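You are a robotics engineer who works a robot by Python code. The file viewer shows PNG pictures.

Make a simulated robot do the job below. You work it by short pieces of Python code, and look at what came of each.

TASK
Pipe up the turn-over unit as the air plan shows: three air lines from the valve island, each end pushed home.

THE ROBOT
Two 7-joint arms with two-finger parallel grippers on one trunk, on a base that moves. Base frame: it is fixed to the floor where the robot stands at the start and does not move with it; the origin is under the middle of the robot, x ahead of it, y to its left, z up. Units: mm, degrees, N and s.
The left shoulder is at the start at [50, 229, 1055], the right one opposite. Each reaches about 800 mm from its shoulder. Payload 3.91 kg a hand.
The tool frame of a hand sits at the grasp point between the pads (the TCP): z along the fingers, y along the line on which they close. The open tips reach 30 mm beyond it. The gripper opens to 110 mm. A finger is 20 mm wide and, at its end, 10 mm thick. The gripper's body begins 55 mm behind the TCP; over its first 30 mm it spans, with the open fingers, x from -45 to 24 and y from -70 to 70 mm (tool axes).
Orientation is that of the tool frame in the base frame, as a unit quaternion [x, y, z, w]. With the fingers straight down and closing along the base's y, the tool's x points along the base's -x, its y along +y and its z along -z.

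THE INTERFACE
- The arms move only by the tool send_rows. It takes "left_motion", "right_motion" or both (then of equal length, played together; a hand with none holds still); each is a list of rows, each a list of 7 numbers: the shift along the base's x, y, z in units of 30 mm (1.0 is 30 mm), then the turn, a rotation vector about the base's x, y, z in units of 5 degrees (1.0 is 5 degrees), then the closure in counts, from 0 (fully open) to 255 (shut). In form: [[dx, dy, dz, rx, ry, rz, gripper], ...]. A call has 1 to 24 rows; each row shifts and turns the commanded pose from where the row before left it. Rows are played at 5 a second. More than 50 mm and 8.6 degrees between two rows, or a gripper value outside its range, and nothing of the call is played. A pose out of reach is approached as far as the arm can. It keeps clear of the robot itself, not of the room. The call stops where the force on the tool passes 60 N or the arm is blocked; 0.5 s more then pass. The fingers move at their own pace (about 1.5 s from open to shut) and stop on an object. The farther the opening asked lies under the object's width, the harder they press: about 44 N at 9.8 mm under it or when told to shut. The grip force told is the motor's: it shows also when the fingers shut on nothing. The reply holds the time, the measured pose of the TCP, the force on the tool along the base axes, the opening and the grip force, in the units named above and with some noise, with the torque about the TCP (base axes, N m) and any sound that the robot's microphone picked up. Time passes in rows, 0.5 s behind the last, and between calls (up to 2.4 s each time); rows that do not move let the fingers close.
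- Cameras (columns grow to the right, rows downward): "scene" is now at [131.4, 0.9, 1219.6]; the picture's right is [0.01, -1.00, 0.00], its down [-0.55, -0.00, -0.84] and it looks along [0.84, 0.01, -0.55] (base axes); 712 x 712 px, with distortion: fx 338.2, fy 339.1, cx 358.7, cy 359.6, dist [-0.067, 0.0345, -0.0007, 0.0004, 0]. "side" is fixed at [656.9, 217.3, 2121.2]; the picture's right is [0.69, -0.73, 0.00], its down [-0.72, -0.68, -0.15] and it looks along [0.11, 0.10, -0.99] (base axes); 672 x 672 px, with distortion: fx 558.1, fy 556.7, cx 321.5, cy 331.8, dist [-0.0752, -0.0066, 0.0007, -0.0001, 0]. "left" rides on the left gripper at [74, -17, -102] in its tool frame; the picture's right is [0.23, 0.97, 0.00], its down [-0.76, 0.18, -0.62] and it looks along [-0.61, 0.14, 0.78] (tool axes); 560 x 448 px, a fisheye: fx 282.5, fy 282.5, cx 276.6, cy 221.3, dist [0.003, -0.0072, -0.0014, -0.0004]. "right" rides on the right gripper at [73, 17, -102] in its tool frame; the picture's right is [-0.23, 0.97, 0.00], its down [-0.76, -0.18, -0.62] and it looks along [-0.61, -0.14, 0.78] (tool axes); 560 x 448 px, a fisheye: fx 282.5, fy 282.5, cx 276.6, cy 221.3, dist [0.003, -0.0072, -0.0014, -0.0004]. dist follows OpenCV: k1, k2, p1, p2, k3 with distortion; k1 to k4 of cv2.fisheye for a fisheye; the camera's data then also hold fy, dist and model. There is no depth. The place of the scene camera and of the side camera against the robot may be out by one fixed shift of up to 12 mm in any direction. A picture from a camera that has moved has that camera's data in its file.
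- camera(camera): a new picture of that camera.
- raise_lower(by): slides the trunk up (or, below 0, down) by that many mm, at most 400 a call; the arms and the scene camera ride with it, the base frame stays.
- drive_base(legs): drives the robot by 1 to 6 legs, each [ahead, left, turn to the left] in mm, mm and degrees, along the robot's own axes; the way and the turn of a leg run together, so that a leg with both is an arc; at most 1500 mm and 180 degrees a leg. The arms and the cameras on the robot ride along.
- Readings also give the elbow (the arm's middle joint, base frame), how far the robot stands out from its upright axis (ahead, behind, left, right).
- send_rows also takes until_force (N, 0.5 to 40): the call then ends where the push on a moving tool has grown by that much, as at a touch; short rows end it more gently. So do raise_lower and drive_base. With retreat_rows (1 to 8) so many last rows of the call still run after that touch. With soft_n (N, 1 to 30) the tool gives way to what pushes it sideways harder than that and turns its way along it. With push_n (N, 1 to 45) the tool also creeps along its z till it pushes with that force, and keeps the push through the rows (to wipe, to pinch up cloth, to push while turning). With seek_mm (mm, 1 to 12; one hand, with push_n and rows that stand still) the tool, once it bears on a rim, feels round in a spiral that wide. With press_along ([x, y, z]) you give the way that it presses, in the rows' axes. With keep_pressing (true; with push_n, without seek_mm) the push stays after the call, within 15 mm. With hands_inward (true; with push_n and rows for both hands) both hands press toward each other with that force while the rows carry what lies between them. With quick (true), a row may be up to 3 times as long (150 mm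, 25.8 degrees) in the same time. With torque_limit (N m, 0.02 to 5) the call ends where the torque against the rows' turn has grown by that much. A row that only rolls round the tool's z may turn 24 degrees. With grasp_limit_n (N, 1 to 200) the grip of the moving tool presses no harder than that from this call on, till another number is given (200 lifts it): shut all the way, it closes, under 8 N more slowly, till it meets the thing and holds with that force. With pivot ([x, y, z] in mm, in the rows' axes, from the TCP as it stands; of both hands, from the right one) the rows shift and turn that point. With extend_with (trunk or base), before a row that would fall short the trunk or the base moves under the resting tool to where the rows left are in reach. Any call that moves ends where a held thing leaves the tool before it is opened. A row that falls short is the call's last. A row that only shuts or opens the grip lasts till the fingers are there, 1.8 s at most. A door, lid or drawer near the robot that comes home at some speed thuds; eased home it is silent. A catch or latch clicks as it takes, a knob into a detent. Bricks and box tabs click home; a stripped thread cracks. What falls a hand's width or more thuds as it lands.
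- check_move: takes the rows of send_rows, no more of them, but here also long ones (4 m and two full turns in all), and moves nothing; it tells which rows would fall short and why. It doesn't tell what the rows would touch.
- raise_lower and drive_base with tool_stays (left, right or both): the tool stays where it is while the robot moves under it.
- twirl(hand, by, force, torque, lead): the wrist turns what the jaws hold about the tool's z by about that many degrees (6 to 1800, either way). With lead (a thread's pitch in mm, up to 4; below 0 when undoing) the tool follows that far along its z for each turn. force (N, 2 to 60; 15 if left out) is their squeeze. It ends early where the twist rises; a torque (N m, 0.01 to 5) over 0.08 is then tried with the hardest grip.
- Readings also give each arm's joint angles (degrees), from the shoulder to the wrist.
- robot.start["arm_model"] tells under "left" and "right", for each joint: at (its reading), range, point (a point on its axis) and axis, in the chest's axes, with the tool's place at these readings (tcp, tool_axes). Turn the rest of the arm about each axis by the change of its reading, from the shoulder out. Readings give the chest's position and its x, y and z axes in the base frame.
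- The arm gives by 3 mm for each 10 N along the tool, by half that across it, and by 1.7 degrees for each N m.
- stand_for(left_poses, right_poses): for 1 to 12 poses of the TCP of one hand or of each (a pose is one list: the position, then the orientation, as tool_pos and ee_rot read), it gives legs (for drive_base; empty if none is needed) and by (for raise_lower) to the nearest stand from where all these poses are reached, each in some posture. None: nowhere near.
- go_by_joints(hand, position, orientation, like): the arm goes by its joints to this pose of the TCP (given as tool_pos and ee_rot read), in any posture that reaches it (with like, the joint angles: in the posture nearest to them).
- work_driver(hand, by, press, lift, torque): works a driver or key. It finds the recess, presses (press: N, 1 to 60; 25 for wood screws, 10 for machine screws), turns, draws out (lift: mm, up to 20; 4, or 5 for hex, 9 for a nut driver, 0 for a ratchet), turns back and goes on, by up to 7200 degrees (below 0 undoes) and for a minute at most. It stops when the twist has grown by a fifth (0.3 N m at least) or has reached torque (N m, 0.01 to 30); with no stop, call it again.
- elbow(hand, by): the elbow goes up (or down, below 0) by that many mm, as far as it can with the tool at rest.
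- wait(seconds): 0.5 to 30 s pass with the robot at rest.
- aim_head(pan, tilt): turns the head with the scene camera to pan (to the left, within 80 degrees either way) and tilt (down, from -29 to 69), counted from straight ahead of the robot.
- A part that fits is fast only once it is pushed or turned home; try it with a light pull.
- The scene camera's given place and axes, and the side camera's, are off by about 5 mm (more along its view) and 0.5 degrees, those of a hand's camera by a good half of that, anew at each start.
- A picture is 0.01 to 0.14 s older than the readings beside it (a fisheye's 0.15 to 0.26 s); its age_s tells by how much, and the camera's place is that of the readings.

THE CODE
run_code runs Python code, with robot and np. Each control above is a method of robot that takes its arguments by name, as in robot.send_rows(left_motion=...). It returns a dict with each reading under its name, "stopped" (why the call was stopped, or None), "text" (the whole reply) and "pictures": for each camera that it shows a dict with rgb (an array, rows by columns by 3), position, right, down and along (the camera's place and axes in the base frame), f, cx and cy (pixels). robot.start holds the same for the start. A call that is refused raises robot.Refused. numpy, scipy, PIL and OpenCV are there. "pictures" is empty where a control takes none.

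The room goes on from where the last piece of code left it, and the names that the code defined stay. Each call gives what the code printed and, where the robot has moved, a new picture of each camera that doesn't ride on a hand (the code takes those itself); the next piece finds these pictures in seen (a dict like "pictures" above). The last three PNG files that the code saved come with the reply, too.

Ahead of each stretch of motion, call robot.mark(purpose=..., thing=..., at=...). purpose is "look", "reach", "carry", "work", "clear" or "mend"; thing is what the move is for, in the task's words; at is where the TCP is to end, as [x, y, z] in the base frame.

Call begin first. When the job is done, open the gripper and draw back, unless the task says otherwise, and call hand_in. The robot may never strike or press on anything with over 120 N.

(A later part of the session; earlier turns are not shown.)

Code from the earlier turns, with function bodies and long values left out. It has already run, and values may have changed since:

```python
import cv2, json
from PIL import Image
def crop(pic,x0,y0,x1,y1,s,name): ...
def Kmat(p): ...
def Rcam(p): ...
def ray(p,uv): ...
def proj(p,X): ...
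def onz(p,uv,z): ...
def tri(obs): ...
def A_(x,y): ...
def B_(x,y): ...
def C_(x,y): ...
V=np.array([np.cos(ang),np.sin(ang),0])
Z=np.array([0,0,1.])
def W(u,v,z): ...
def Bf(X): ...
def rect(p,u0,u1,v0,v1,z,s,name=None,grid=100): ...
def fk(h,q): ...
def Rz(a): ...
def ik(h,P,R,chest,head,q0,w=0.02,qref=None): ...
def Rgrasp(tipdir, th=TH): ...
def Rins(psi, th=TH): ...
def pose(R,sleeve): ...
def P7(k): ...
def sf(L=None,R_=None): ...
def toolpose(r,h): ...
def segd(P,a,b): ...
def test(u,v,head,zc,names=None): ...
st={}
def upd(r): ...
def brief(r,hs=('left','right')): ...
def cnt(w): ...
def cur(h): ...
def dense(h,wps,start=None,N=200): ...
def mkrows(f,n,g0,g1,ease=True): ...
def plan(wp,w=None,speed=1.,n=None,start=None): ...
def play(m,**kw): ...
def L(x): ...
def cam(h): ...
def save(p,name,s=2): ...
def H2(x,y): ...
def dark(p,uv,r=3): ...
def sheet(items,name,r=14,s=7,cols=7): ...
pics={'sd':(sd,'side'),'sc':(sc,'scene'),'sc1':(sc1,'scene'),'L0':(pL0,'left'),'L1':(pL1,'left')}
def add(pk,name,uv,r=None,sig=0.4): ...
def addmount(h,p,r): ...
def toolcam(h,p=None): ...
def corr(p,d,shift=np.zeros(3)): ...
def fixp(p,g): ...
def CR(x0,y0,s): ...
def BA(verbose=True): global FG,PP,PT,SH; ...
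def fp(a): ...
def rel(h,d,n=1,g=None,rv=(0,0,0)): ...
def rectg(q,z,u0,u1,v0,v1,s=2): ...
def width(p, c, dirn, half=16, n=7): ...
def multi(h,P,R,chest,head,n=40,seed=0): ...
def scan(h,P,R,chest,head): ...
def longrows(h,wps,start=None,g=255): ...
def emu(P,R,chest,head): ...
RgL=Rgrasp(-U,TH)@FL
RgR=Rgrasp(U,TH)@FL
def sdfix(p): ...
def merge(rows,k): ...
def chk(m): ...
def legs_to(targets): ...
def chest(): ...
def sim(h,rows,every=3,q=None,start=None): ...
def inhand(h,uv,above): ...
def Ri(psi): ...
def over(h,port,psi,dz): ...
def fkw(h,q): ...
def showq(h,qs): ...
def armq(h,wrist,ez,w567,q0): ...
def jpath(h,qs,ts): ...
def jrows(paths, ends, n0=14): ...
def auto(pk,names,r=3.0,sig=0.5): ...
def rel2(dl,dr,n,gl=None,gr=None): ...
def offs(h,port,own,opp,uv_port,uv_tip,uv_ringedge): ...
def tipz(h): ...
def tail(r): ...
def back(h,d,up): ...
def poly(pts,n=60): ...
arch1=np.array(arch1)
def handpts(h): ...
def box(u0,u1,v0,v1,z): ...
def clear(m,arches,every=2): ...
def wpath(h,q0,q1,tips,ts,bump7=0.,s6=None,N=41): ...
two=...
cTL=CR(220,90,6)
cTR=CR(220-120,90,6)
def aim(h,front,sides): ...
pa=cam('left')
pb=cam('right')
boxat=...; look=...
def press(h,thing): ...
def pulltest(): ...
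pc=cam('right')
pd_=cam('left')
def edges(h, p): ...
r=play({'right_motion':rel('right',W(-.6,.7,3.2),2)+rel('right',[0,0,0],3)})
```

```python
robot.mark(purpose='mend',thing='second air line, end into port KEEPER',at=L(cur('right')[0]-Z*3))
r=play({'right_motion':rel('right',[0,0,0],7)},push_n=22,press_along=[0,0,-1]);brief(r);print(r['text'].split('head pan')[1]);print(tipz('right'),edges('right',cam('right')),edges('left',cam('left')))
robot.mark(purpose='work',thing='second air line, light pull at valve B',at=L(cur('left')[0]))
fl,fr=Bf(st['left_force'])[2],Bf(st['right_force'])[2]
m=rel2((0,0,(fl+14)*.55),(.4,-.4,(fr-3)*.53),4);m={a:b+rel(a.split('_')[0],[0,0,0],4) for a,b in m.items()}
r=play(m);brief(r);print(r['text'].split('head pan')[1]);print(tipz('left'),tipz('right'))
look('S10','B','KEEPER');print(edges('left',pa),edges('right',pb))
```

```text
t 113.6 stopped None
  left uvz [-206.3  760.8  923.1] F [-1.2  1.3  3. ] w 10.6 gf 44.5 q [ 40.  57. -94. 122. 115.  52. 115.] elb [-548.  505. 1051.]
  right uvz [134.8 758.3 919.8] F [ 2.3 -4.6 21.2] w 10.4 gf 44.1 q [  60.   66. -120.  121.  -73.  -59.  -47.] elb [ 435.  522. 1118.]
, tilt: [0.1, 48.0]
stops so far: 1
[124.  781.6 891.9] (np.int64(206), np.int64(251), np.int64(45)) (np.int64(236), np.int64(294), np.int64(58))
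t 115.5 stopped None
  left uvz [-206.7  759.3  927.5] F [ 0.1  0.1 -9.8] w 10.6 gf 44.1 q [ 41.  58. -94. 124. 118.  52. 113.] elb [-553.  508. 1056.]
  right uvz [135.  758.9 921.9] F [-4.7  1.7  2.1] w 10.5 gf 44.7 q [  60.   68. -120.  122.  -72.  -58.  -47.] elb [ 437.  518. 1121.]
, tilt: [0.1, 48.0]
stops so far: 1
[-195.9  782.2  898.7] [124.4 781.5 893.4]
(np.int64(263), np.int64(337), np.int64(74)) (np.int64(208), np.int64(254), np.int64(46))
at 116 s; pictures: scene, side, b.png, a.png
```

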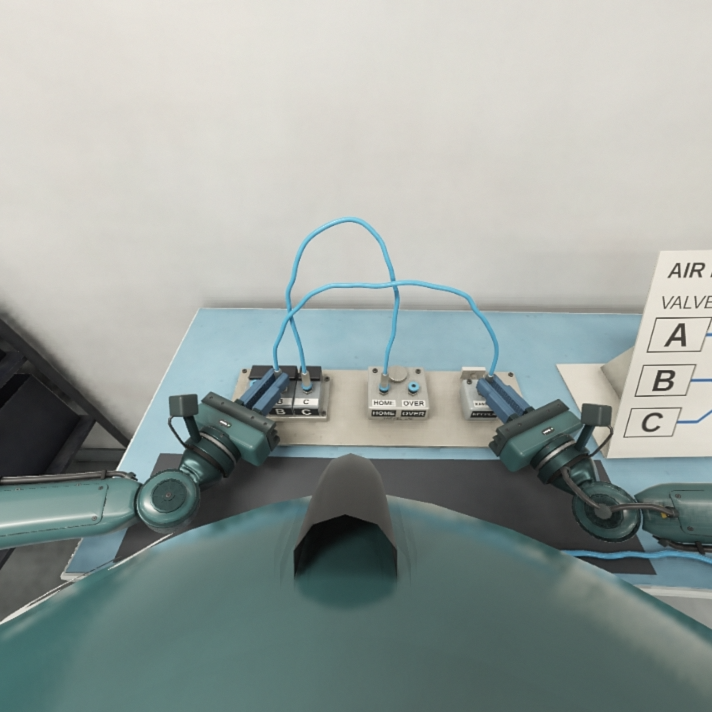

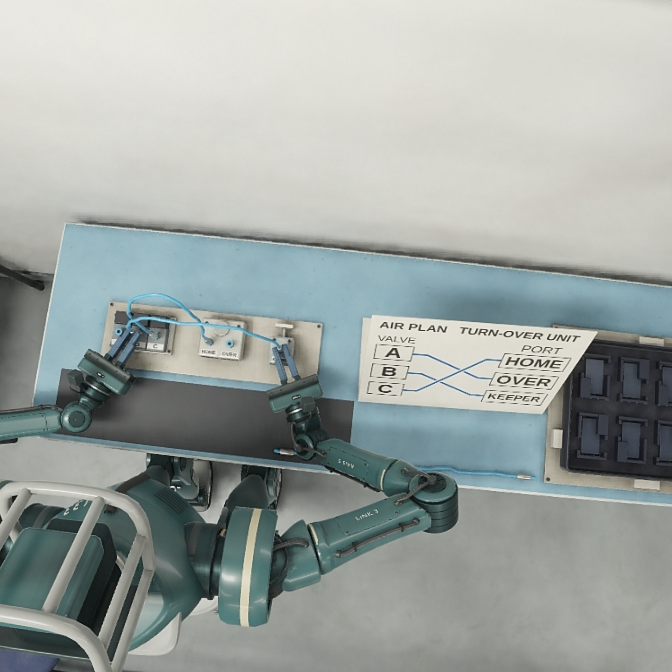

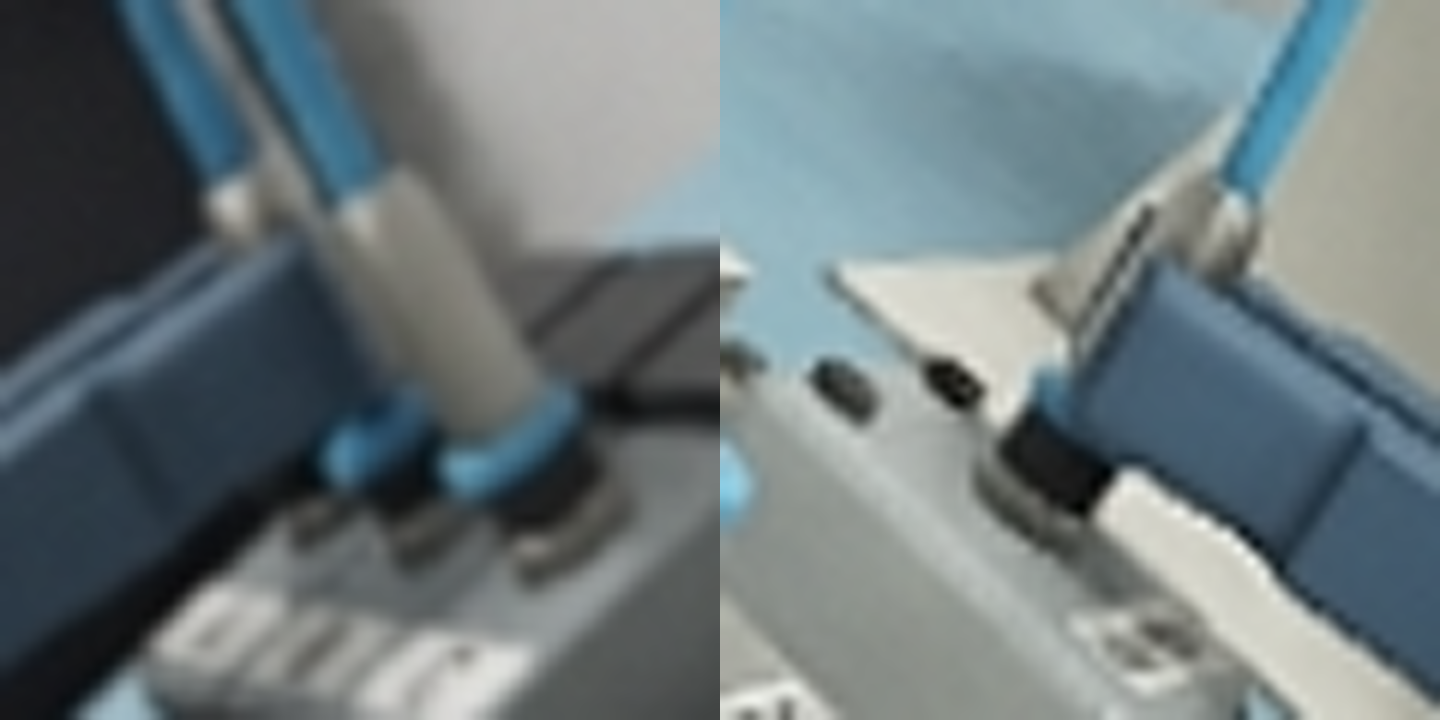

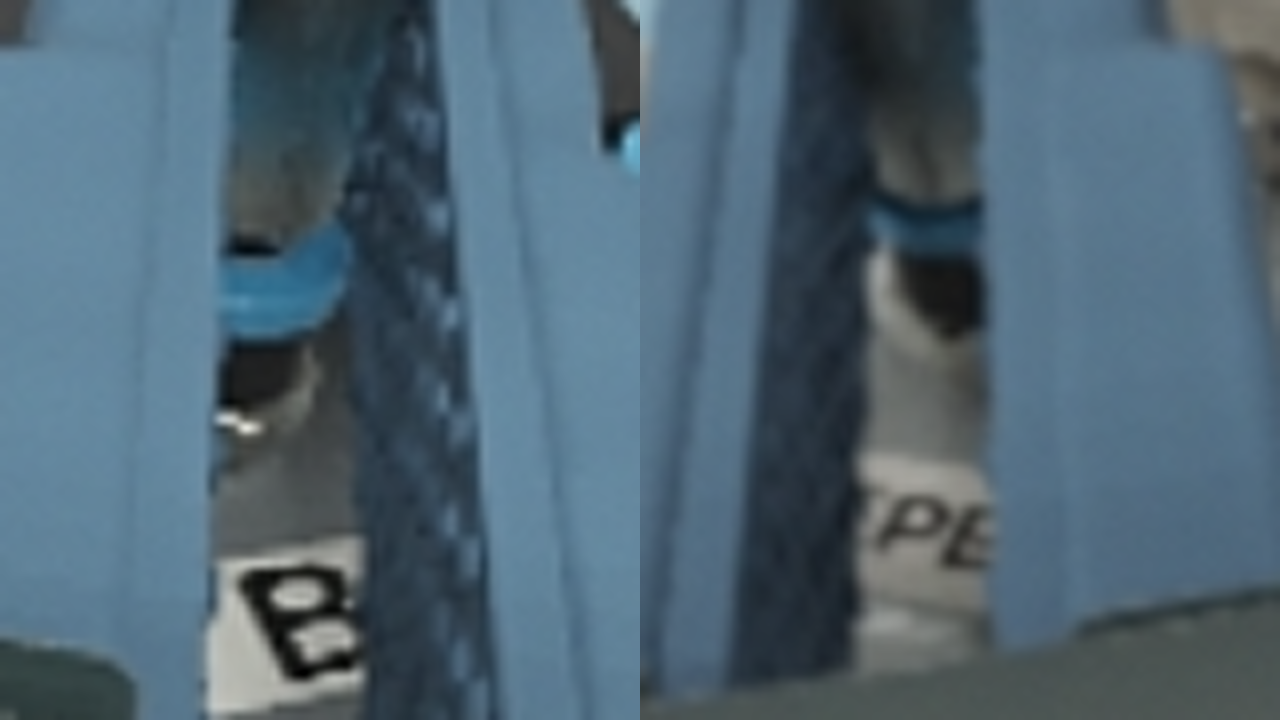

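```python
robot.mark(purpose='mend',thing='second air line, end into valve B',at=L(cur('left')[0]-Z*4))
r=play({'left_motion':rel('left',[0,0,0],8)},push_n=22,press_along=[0,0,-1]);brief(r);print(r['text'].split('head pan')[1]);print(tipz('left'))
look('S11','B','KEEPER');print(edges('left',pa),edges('right',pb))
```

```text
t 117.3 stopped None
  left uvz [-206.4  760.   921.8] F [-5.3 -6.1 21. ] w 10.7 gf 43.5 q [ 39.  56. -94. 121. 113.  53. 116.] elb [-548.  505. 1050.]
  right uvz [134.9 758.8 921.9] F [-5.3  5.1  0.4] w 10.5 gf 43.7 q [  60.   67. -120.  122.  -72.  -58.  -47.] elb [ 438.  519. 1120.]
, tilt: [0.1, 48.0]
stops so far: 1
[-195.4  784.1  894.2]
(np.int64(235), np.int64(293), np.int64(58)) (np.int64(208), np.int64(255), np.int64(47))
at 117 s; pictures: scene, side, b.png, a.png
```

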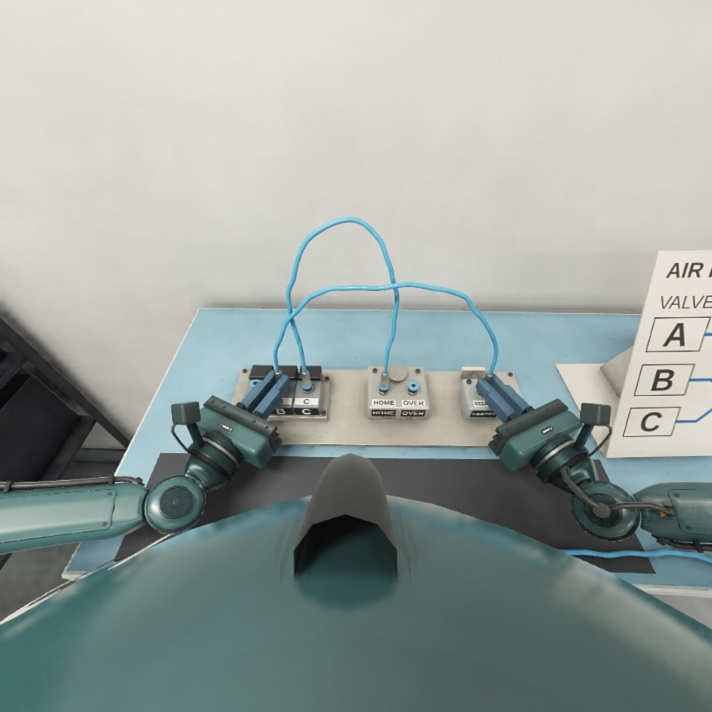

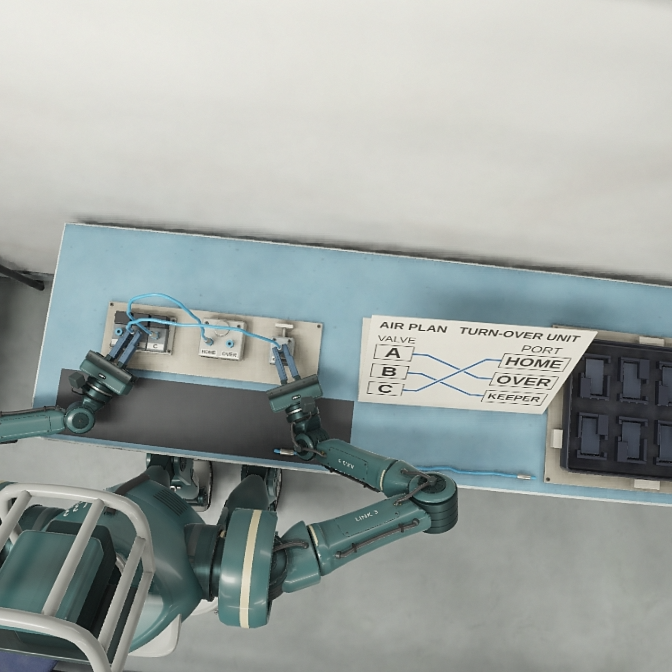

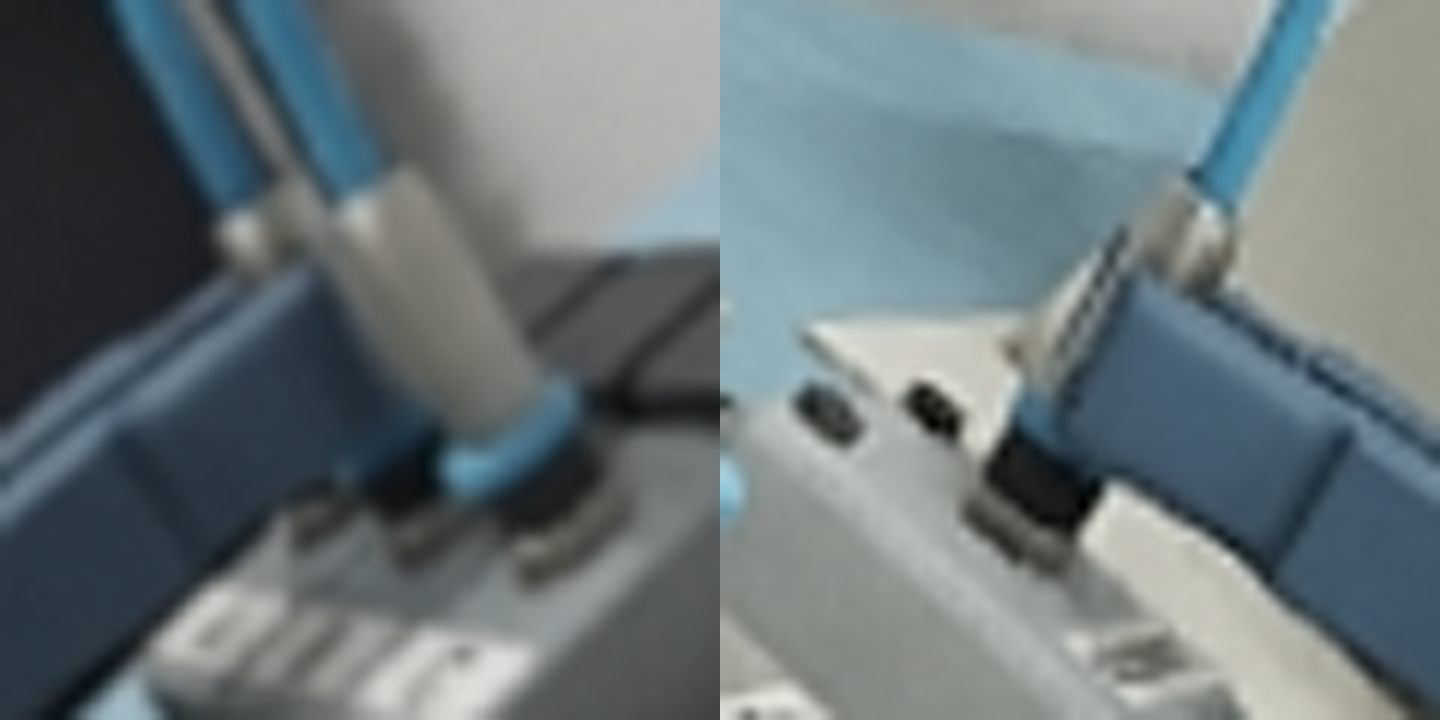

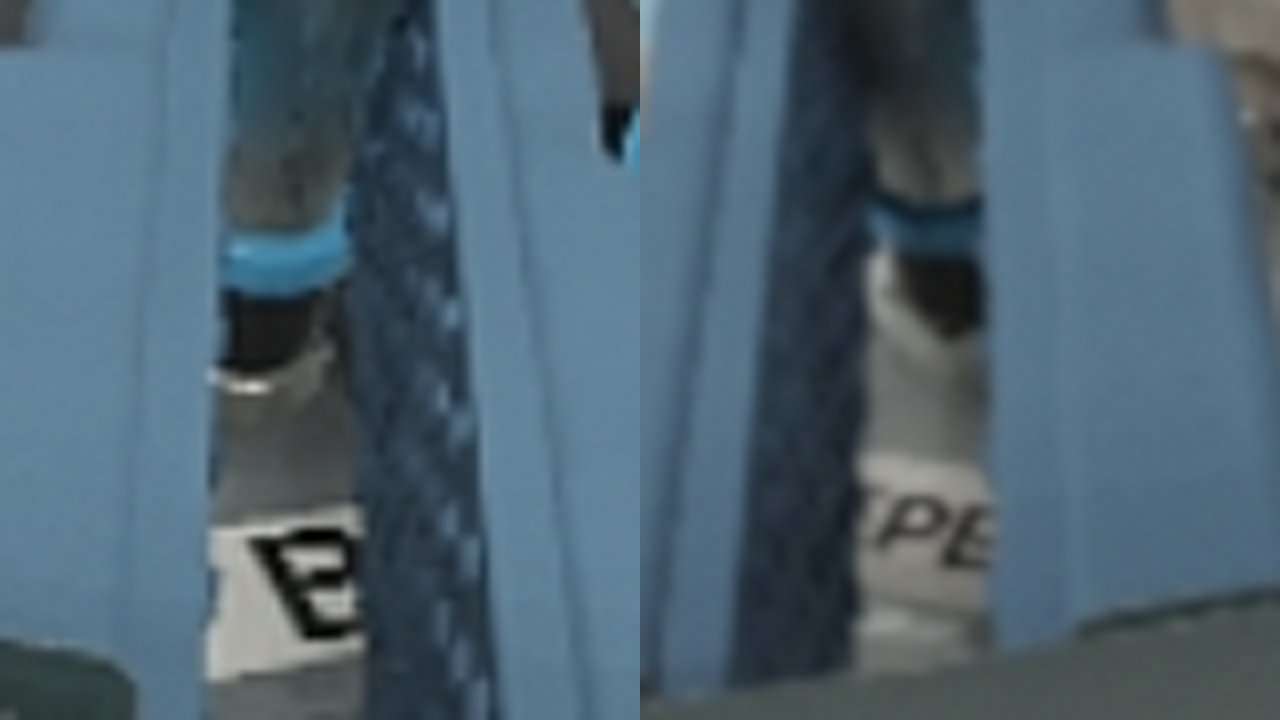

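```python
def release(thing,d=40,up=20,wd=26):
    fl,fr=Bf(st['left_force']),Bf(st['right_force'])
    robot.mark(purpose='clear',thing=thing,at=L(back('left',d,up)[0]))
    f=lambda F:(F[0]*.12,F[1]*.12,max(0,F[2]-1)*.54)
    r=play(rel2(f(fl),f(fr),3));brief(r)
    g=cnt(wd)
    m=plan({h:[back(h,14,4),back(h,d,up)] for h in('left','right')},{'left':g,'right':g},n=3)
    m={a:rel(a.split('_')[0],[0,0,0],1,g)+b for a,b in m.items()}
    r=play(m);brief(r);print(r['text'].split('head pan')[1])
    pa=cam('left');pb=cam('right');addmount('left',pa,st);addmount('right',pb,st)
    Image.fromarray(np.hstack([cv2.resize(p['rgb'][100:260,200:375],None,fx=4,fy=4,interpolation=cv2.INTER_CUBIC) for p in(pa,pb)])).save('a.png')
    return pa,pb
pU1,pU2=release('second air line')
```

```text
t 118.1 stopped None
  left uvz [-206.6  760.4  923.8] F [-1.6  1.   0.8] w 10.6 gf 44.1 q [ 39.  57. -93. 122. 115.  52. 115.] elb [-551.  505. 1052.]
  right uvz [134.9 758.8 921.9] F [-0.2  0.5  2.5] w 10.5 gf 43.8 q [  60.   67. -120.  122.  -72.  -58.  -48.] elb [ 438.  518. 1119.]
t 119.8 stopped None
  left uvz [-224.8  723.6  940. ] F [ 0.8 -0.1  0. ] w 26.2 gf 0.1 q [ 36.  64. -94. 130. 113.  54. 114.] elb [-569.  478. 1073.]
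  right uvz [152.1 721.2 942.8] F [ 0.3  0.2 -1.3] w 26.3 gf 0.1 q [  60.   76. -121.  130.  -76.  -57.  -48.] elb [ 456.  480. 1143.]
, tilt: [0.1, 48.0]
stops so far: 1
at 120 s; pictures: scene, side, a.png
```

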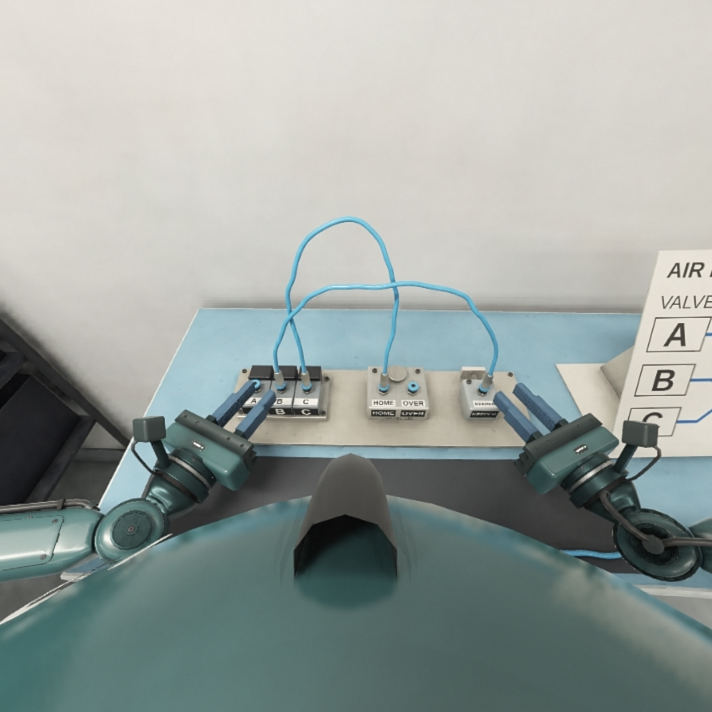

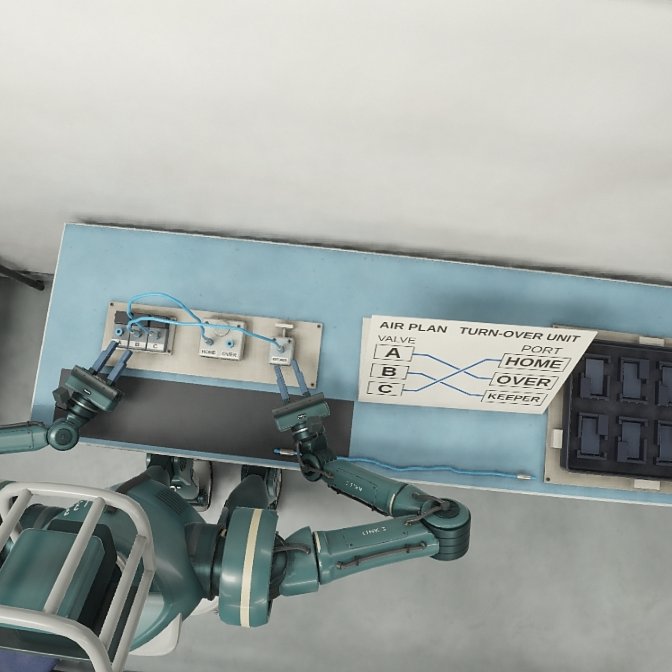

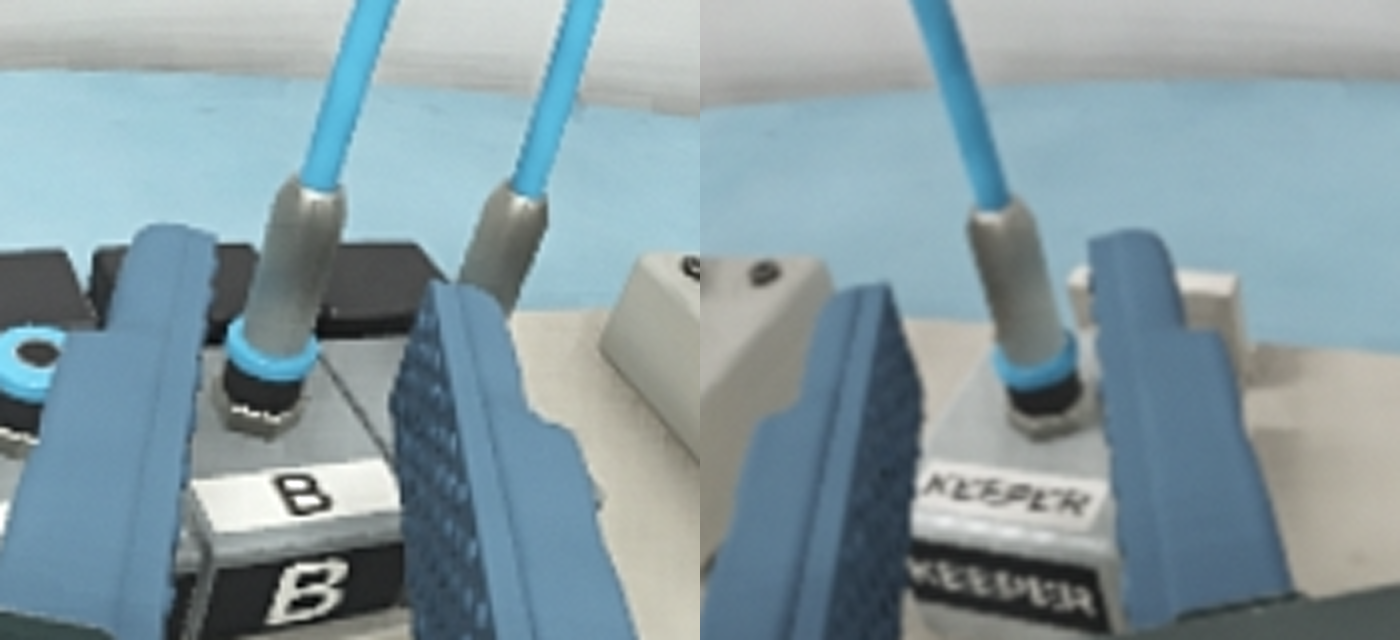

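```python
q=fp('sd')
L3a=(Bf(onz(q,A_(962,925),855.5)),Bf(onz(q,A_(1013,930),855.5)));L3b=(Bf(onz(q,C_(811,712),855.5)),Bf(onz(q,C_(772,709),855.5)));print(L3a,L3b)
crop(seen['side'],260,430,550,500,4,'a.png')
c_,hd=chest();print(Bf(c_),hd)
qL0=np.array(st['left_joint angles']);qR0=np.array(st['right_joint angles'])
gl=W(L3a[0][0]+14.2,L3a[0][1],915);gr=W(L3b[0][0]-14.2,L3b[0][1],915)
for u,v in [(420,190),(380,190),(440,170),(400,150)]:
    print('stand',u,v)
    for h,g_,R,q0 in(('left',gl,RgL,[60,55,-85,110,85,-85,140.]),('right',gr,RgR,[75,55,-105,110,-85,75,-35.])):
        q_,e,pts=ik(h,g_,R,W(u,v,c_[2]),hd,np.array(q0),w=0.05);print('  ',h,round(e,1),q_.round(0),Bf(pts[3]).round(0))
```

```text
(array([146.4, 558.9, 855.5]), array([174.8, 559.2, 855.5])) (array([707. , 556.3, 855.5]), array([677.3, 555.9, 855.5]))
[ -67.8  347.  1196.5] 38.39762164771592
stand 420 190
   left 0.0 [ 67.  61. -81. 121.  73. -88. 149.] [ -74.  386. 1133.]
   right 0.0 [  84.   66. -102.  123. -103.   79.  -31.] [ 922.  389. 1178.]
stand 380 190
   left 0.0 [ 67.  54. -81. 121.  72. -91. 155.] [ -93.  414. 1121.]
   right 0.0 [  84.   73. -101.  121. -103.   78.  -39.] [ 896.  359. 1180.]
stand 440 170
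   left 0.0 [ 68.  62. -81. 116.  74. -87. 143.] [ -56.  364. 1138.]
   right 0.0 [  85.   61. -102.  119. -102.   79.  -29.] [ 926.  396. 1177.]
stand 400 150
   left 0.0 [ 69.  53. -82. 112.  74. -89. 147.] [ -70.  380. 1129.]
   right 0.0 [  85.   64. -102.  113. -100.   78.  -38.] [ 897.  359. 1180.]
at 120 s; pictures: a.png
```

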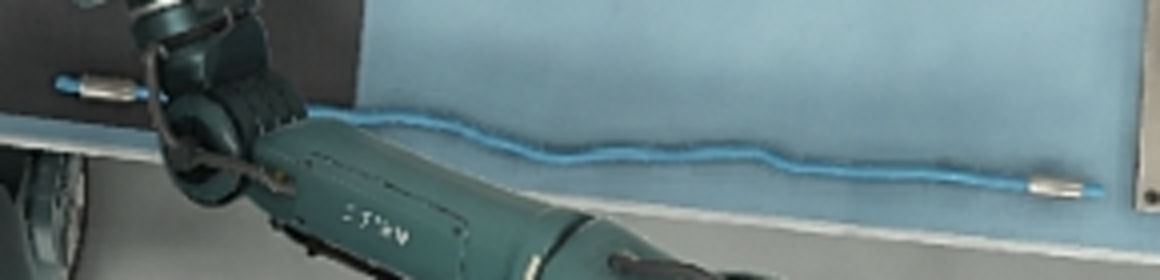

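```python
qs_=fixp(seen['scene'],'scene')
arch2=[]
for uv in poly([(279,368),(276,345),(285,322),(303,303),(330,289),(370,287),(400,283),(440,287),(470,297),(486,322),(495,350),(491,372)],40):
    d=ray(qs_,uv);o=qs_['position'];arch2.append(o+d*(778-o@V)/(d@V))
arch2=np.array(arch2);print(Bf(arch2)[::5].round(0).tolist())
stand2=Bf([*st['robot x, y, heading'][:2],0]);hd2=st['robot x, y, heading'][2];stand3=np.array([420.,190,0]);D3=stand3-stand2;print(stand2,D3)
ends={'left':(gl-W(*D3)+Z*25,RgL),'right':(gr-W(*D3)+Z*25,RgR)}
qL1,e,_=ik('left',*ends['left'],*chest(),np.array([72,61,-88,121,78,-88,149.]),w=0.05);print(e,qL1)
qR1,e,_=ik('right',*ends['right'],*chest(),np.array([90,66,-112,123,-95,75,-31.]),w=0.05);print(e,qR1)
fL,gL=wpath('left',qL0,qL1,[(-270,728,935)],[.5])
fR,gR=wpath('right',qR0,qR1,[(165,722,935)],[.5])
m=jrows({'left':gL,'right':gR},ends)
showq('left',fL(np.linspace(0,1,7)));showq('right',fR(np.linspace(0,1,7)))
clear(m,[arch1,arch2]);chk(m)
```

```text
[[-189.0, 778.0, 951.0], [-171.0, 778.0, 1032.0], [-128.0, 778.0, 1080.0], [-80.0, 778.0, 1094.0], [-32.0, 778.0, 1100.0], [16.0, 778.0, 1097.0], [65.0, 778.0, 1077.0], [106.0, 778.0, 1014.0]]
[-65.3 345.8   0. ] [ 485.3 -155.8    0. ]
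0.01960382434317732 [ 74.7  61.6 -85.9 122.4  77.4 -88.6 150. ]
0.005734605102935021 [  94.3   67.2 -108.8  124.3  -98.7   79.4  -31. ]
[ 36.  64. -94. 130. 113.  54. 114.] tip [-213.  746.  911.] dir [   0.   -1. -100.] elb [-569.  478. 1072.] wr [-304.  551.  950.] plan 631
[ 43.  76. -93. 132. 107.  30. 120.] tip [-229.  740.  924.] dir [-16.  -0. -99.] elb [-595.  452. 1127.] wr [-360.  575.  985.] plan 683
[ 53.  83. -91. 132. 101.   6. 126.] tip [-249.  734.  932.] dir [-36.   0. -93.] elb [-604.  433. 1162.] wr [-394.  603. 1030.] plan 715
[ 63.  85. -90. 131.  95. -18. 132.] tip [-270.  728.  935.] dir [-58.   1. -82.] elb [-605.  430. 1176.] wr [-405.  631. 1077.] plan 725
[ 72.  82. -89. 130.  89. -41. 138.] tip [-294.  723.  933.] dir [-78.   2. -62.] elb [-602.  450. 1177.] wr [-393.  657. 1116.] plan 712
[ 76.  73. -87. 128.  83. -65. 144.] tip [-322.  718.  926.] dir [-94.   2. -35.] elb [-591.  493. 1172.] wr [-360.  684. 1139.] plan 677
[ 75.  62. -86. 122.  77. -89. 150.] tip [-353.  715.  915.] dir [-100.    0.    0.] elb [-564.  548. 1155.] wr [-315.  715. 1130.] plan 626
[  60.   76. -121.  130.  -76.  -57.  -48.] tip [142. 744. 914.] dir [  -0.   -0. -100.] elb [ 456.  479. 1142.] wr [233. 550. 953.] plan 184
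[  67.   86. -119.  133.  -80.  -34.  -45.] tip [147. 738. 926.] dir [ 13.  -7. -99.] elb [ 468.  438. 1172.] wr [264. 566. 992.] plan 180
[  75.   93. -117.  134.  -84.  -11.  -42.] tip [155. 730. 933.] dir [ 30. -11. -95.] elb [ 471.  408. 1187.] wr [ 284.  585. 1032.] plan 179
[  85.   95. -115.  134.  -87.   11.  -40.] tip [165. 722. 935.] dir [ 50. -13. -86.] elb [ 471.  397. 1189.] wr [ 291.  608. 1072.] plan 178
[  93.   92. -113.  133.  -91.   34.  -37.] tip [181. 716. 933.] dir [ 72. -13. -68.] elb [ 470.  417. 1189.] wr [ 282.  636. 1109.] plan 173
[  97.   82. -111.  130.  -95.   57.  -34.] tip [206. 713. 926.] dir [ 92.  -8. -39.] elb [ 463.  469. 1197.] wr [ 250.  672. 1136.] plan 161
[  94.   67. -109.  124.  -99.   79.  -31.] tip [236. 712. 915.] dir [100.  -0.   0.] elb [ 436.  544. 1200.] wr [ 198.  712. 1130.] plan 154
 1 | l tip [-220.  744.  917.] arch  43 plan 493 unit  32 low 905 | r tip [143. 741. 919.] arch  44 plan  63 unit  43 low 910 | hands 305 span 384
 3 | l tip [-230.  740.  924.] arch  53 plan 502 unit  41 low 918 | r tip [146. 737. 926.] arch  43 plan  59 unit  51 low 923 | hands 314 span 397
 5 | l tip [-241.  736.  930.] arch  59 plan 512 unit  49 low 933 | r tip [151. 733. 931.] arch  42 plan  55 unit  56 low 936 | hands 327 span 411
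 7 | l tip [-254.  733.  933.] arch  63 plan 523 unit  55 low 940 | r tip [156. 728. 934.] arch  42 plan  54 unit  60 low 943 | hands 341 span 424
 9 | l tip [-267.  729.  935.] arch  68 plan 535 unit  60 low 940 | r tip [163. 723. 935.] arch  43 plan  54 unit  61 low 942 | hands 358 span 436
11 | l tip [-281.  726.  935.] arch  75 plan 549 unit  59 low 937 | r tip [171. 718. 935.] arch  45 plan  54 unit  60 low 939 | hands 377 span 449
13 | l tip [-297.  723.  933.] arch  84 plan 564 unit  58 low 933 | r tip [183. 715. 933.] arch  50 plan  55 unit  59 low 934 | hands 402 span 465
15 | l tip [-314.  720.  929.] arch  96 plan 553 unit  55 low 927 | r tip [198. 714. 929.] arch  56 plan  57 unit  56 low 928 | hands 379 span 483
17 | l tip [-332.  717.  923.] arch  80 plan 536 unit  52 low 920 | r tip [215. 713. 923.] arch  57 plan  63 unit  49 low 920 | hands 350 span 504
19 | l tip [-349.  715.  916.] arch  57 plan 526 unit  58 low 912 | r tip [232. 712. 917.] arch  34 plan  66 unit  51 low 912 | hands 329 span 526
20 | l tip [-353.  715.  915.] arch  52 plan 523 unit  61 low 909 | r tip [236. 712. 915.] arch  31 plan  65 unit  53 low 909 | hands 323 span 532
21 rows: every row is in reach
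at 120 s; pictures: scene, side
```

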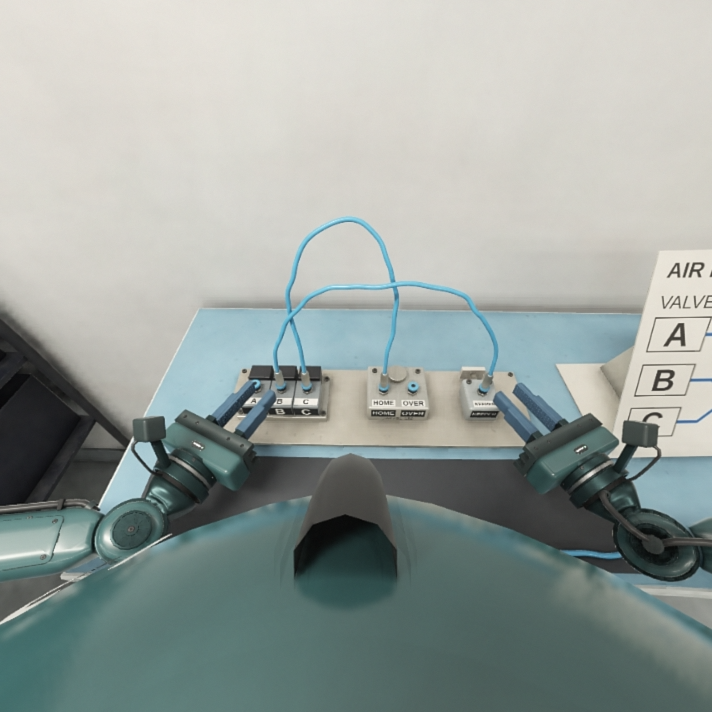

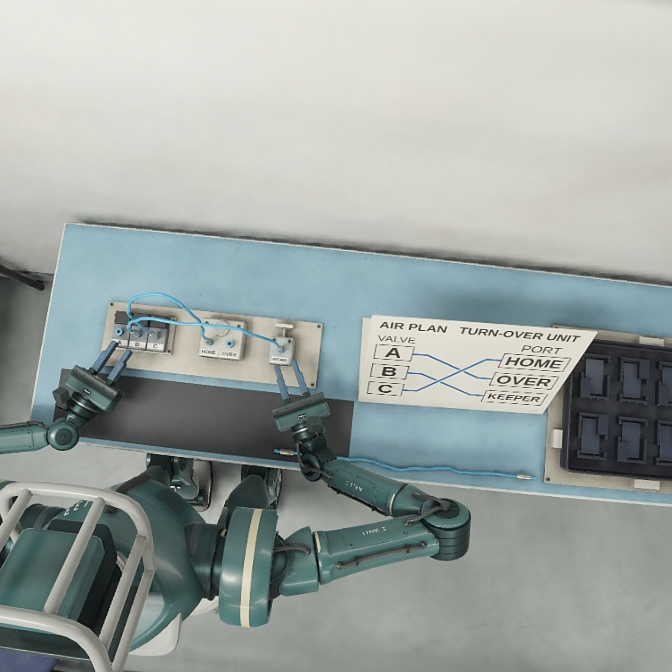

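```python
robot.mark(purpose='reach',thing='third air line, both ends',at=L(gl-Z*34))
g=cnt(32)
m={a:[row[:6]+[g] for row in b] for a,b in m.items()}
r=play(m);brief(r)
assert r['stopped'] is None and np.linalg.norm(cur('left')[0]-ends['left'][0])<8 and np.linalg.norm(cur('right')[0]-ends['right'][0])<8
lg=legs_to([(stand2[0]+110,190,hd2),(420,190,hd2)]);print(lg)
r=upd(robot.drive_base(legs=lg));brief(r);print(Bf([*r['robot x, y, heading'][:2],0]),r['robot x, y, heading'])
pa=cam('left');pb=cam('right');addmount('left',pa,st);addmount('right',pb,st)
two(pa,pb);Image.fromarray(np.hstack([pa['rgb'],pb['rgb']])).save('a.png')
```

```text
t 124.5 stopped None
  left uvz [-323.6  715.1  941.2] F [-0.8 -0.6  0.1] w 32.1 gf 0.1 q [ 69.  61. -80. 122.  76. -91. 150.] elb [-564.  544. 1139.]
  right uvz [207.4 714.  938.8] F [-0.6 -0.7  0.2] w 32.3 gf 0.1 q [  90.   68. -104.  124.  -99.   81.  -32.] elb [ 435.  543. 1189.]
[[-157.6552100816924, -107.26487415658215, 0.0], [-6.550304668714108, -375.2667031404206, 0.0]]
t 129.5 stopped None
  left uvz [157.3 557.8 940.7] F [ 1.2 -0.1  0.7] w 32.1 gf 0.1 q [ 69.  61. -79. 123.  76. -91. 150.] elb [ -82.  386. 1140.]
  right uvz [687.3 556.6 938.8] F [-0.4  0.3  0. ] w 32.3 gf 0.1 q [  90.   68. -104.  124.  -99.   81.  -32.] elb [ 919.  388. 1189.]
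[414.3 192.5   0. ] [404.5, -212.2, 38.4]
at 130 s; pictures: scene, side, b.png, a.png
```

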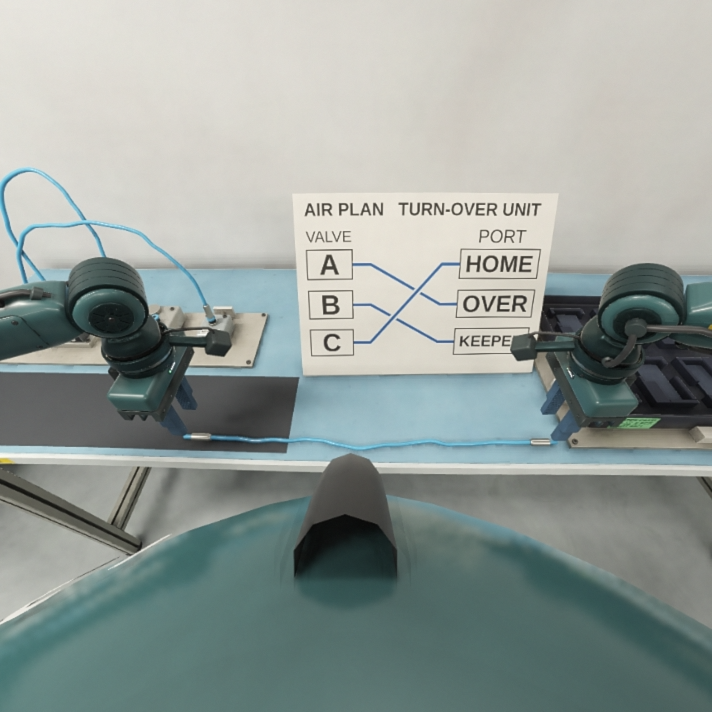

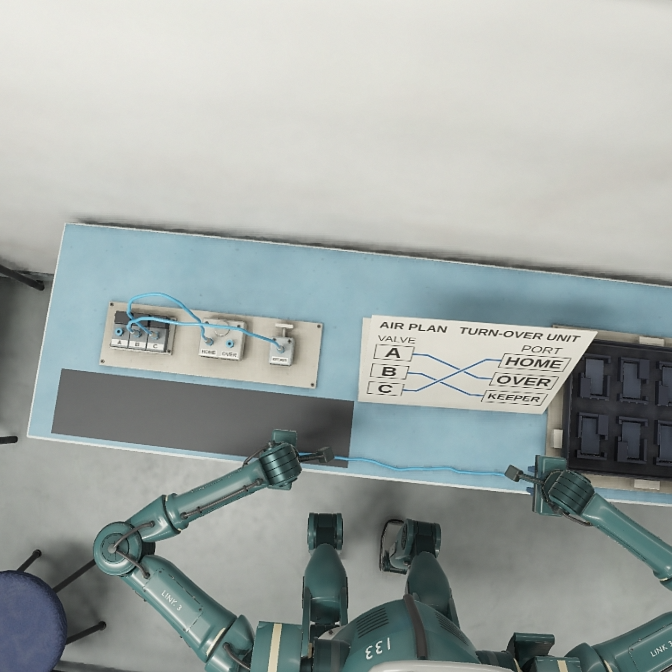

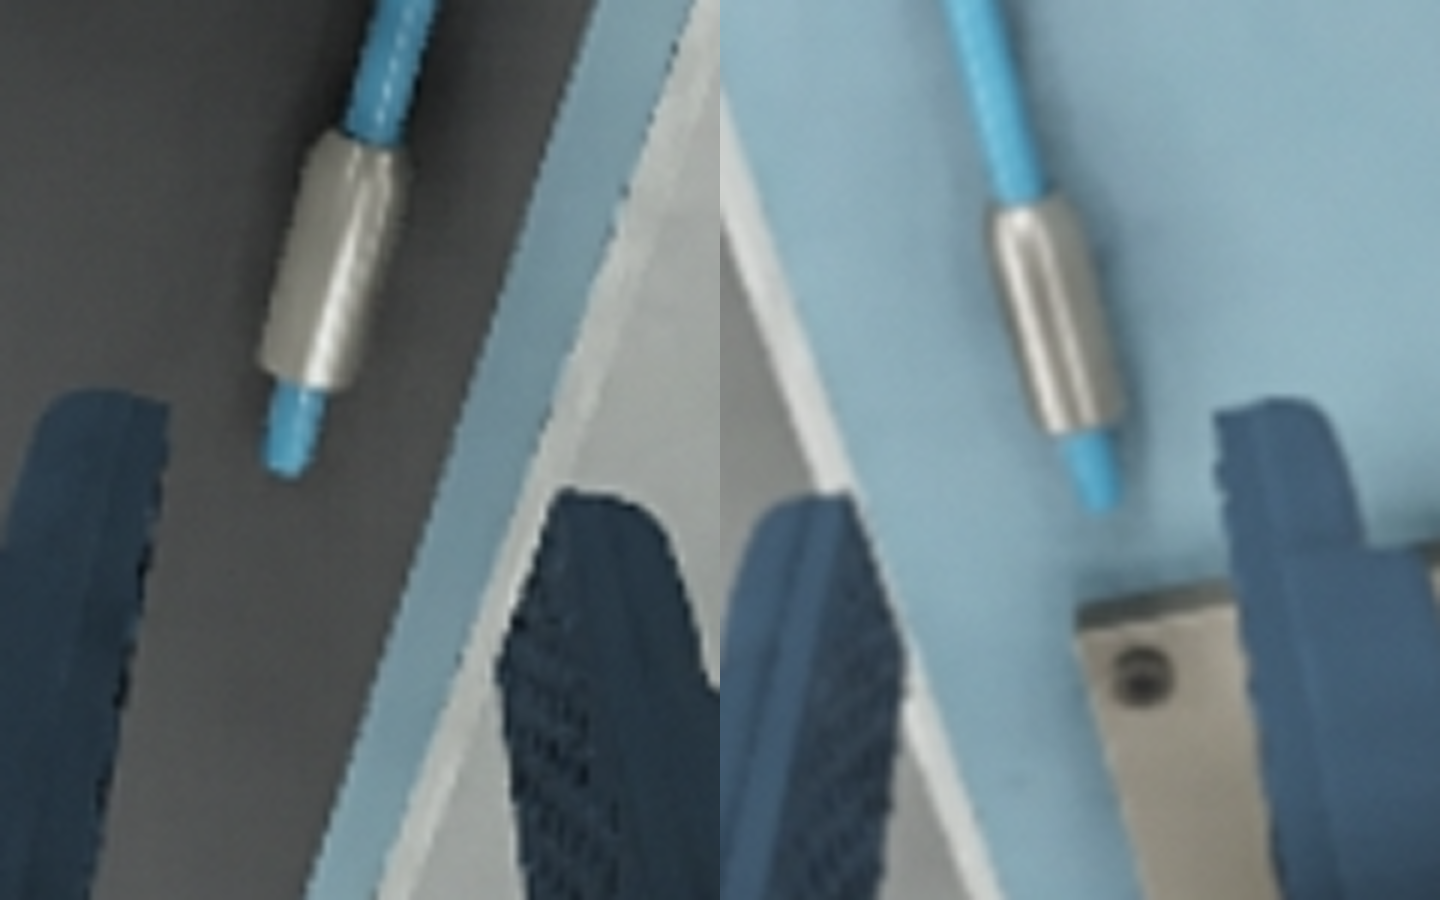

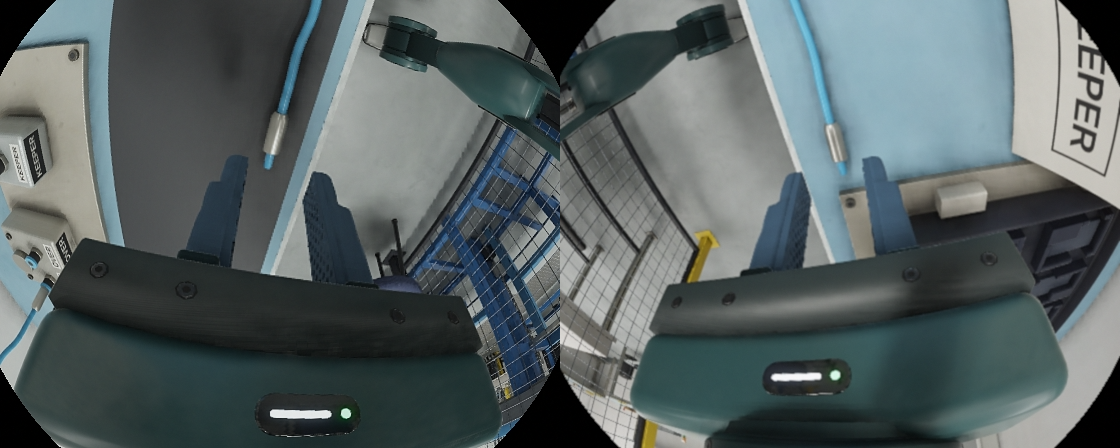

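```python
dL,yL=aim('left',cTL(305,390),[cTL(260,362),cTL(358,378),cTL(304,165),cTL(408,182)])
dR,yR=aim('right',cTR(1080,432),[cTR(1033,415),cTR(1126,403),cTR(988,232),cTR(1084,212)])
assert max(abs(dL).max(),abs(dR).max())<9
zl,zr=st['left_tool_pos'][2],st['right_tool_pos'][2]
yL=float(np.clip(yL,-3,3));yR=float(np.clip(yR,-3,3))
r=play({'left_motion':rel('left',W(dL[0],dL[1],884.5-zl),4,rv=(0,0,yL)),'right_motion':rel('right',W(dR[0],dR[1],884-zr),4,rv=(0,0,yR))});brief(r)
r=play({'left_motion':rel('left',[0,0,-10.5],7)},until_force=3);brief(r,['left'])
r=play({'right_motion':rel('right',[0,0,-10.5],7)},until_force=3);brief(r,['right'])
pa=cam('left');pb=cam('right');addmount('left',pa,st);addmount('right',pb,st);two(pa,pb)
```

```text
left front [143.5 558.9 861. ] yaw 0.9 TCP to [157.7 558.8] from [157.3 557.8 940.7]
right front [704.7 555.9 861. ] yaw -1.4 TCP to [690.5 556.3] from [687.3 556.6 938.8]
t 130.8 stopped None
  left uvz [158.9 558.4 883.8] F [ 0.3 -0.5 -0.3] w 32.1 gf 0.0 q [ 63.  59. -83. 118.  69. -85. 150.] elb [ -78.  388. 1117.]
  right uvz [691.2 556.6 881.8] F [ 0.3 -0.9 -0.8] w 32.3 gf 0.1 q [  83.   66. -107.  120. -106.   74.  -30.] elb [ 910.  395. 1168.]
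STOP stopped in row 5 (left hand): the force on the tool changed by as much as was asked; the commanded pose now lies on the row's line, as far along as the tool got
t 132.2 stopped stopped in row 5 (left hand): the force on the tool changed by as much as was asked; the commanded pose now lies on the row's line, as far along as the tool got
  left uvz [157.8 558.9 879.2] F [ 0.2 -0.2 -0.1] w 32.8 gf 0.0 q [ 63.  59. -83. 118.  69. -85. 150.] elb [ -79.  388. 1117.]
STOP stopped in row 3 (right hand): the force on the tool changed by as much as was asked; the commanded pose now lies on the row's line, as far along as the tool got
t 133.4 stopped stopped in row 3 (right hand): the force on the tool changed by as much as was asked; the commanded pose now lies on the row's line, as far along as the tool got
  right uvz [690.7 555.9 881.3] F [-0.3  0.3  0.6] w 32.2 gf 0.1 q [  83.   66. -107.  120. -106.   74.  -30.] elb [ 912.  395. 1172.]
at 133 s; pictures: scene, side, b.png
```

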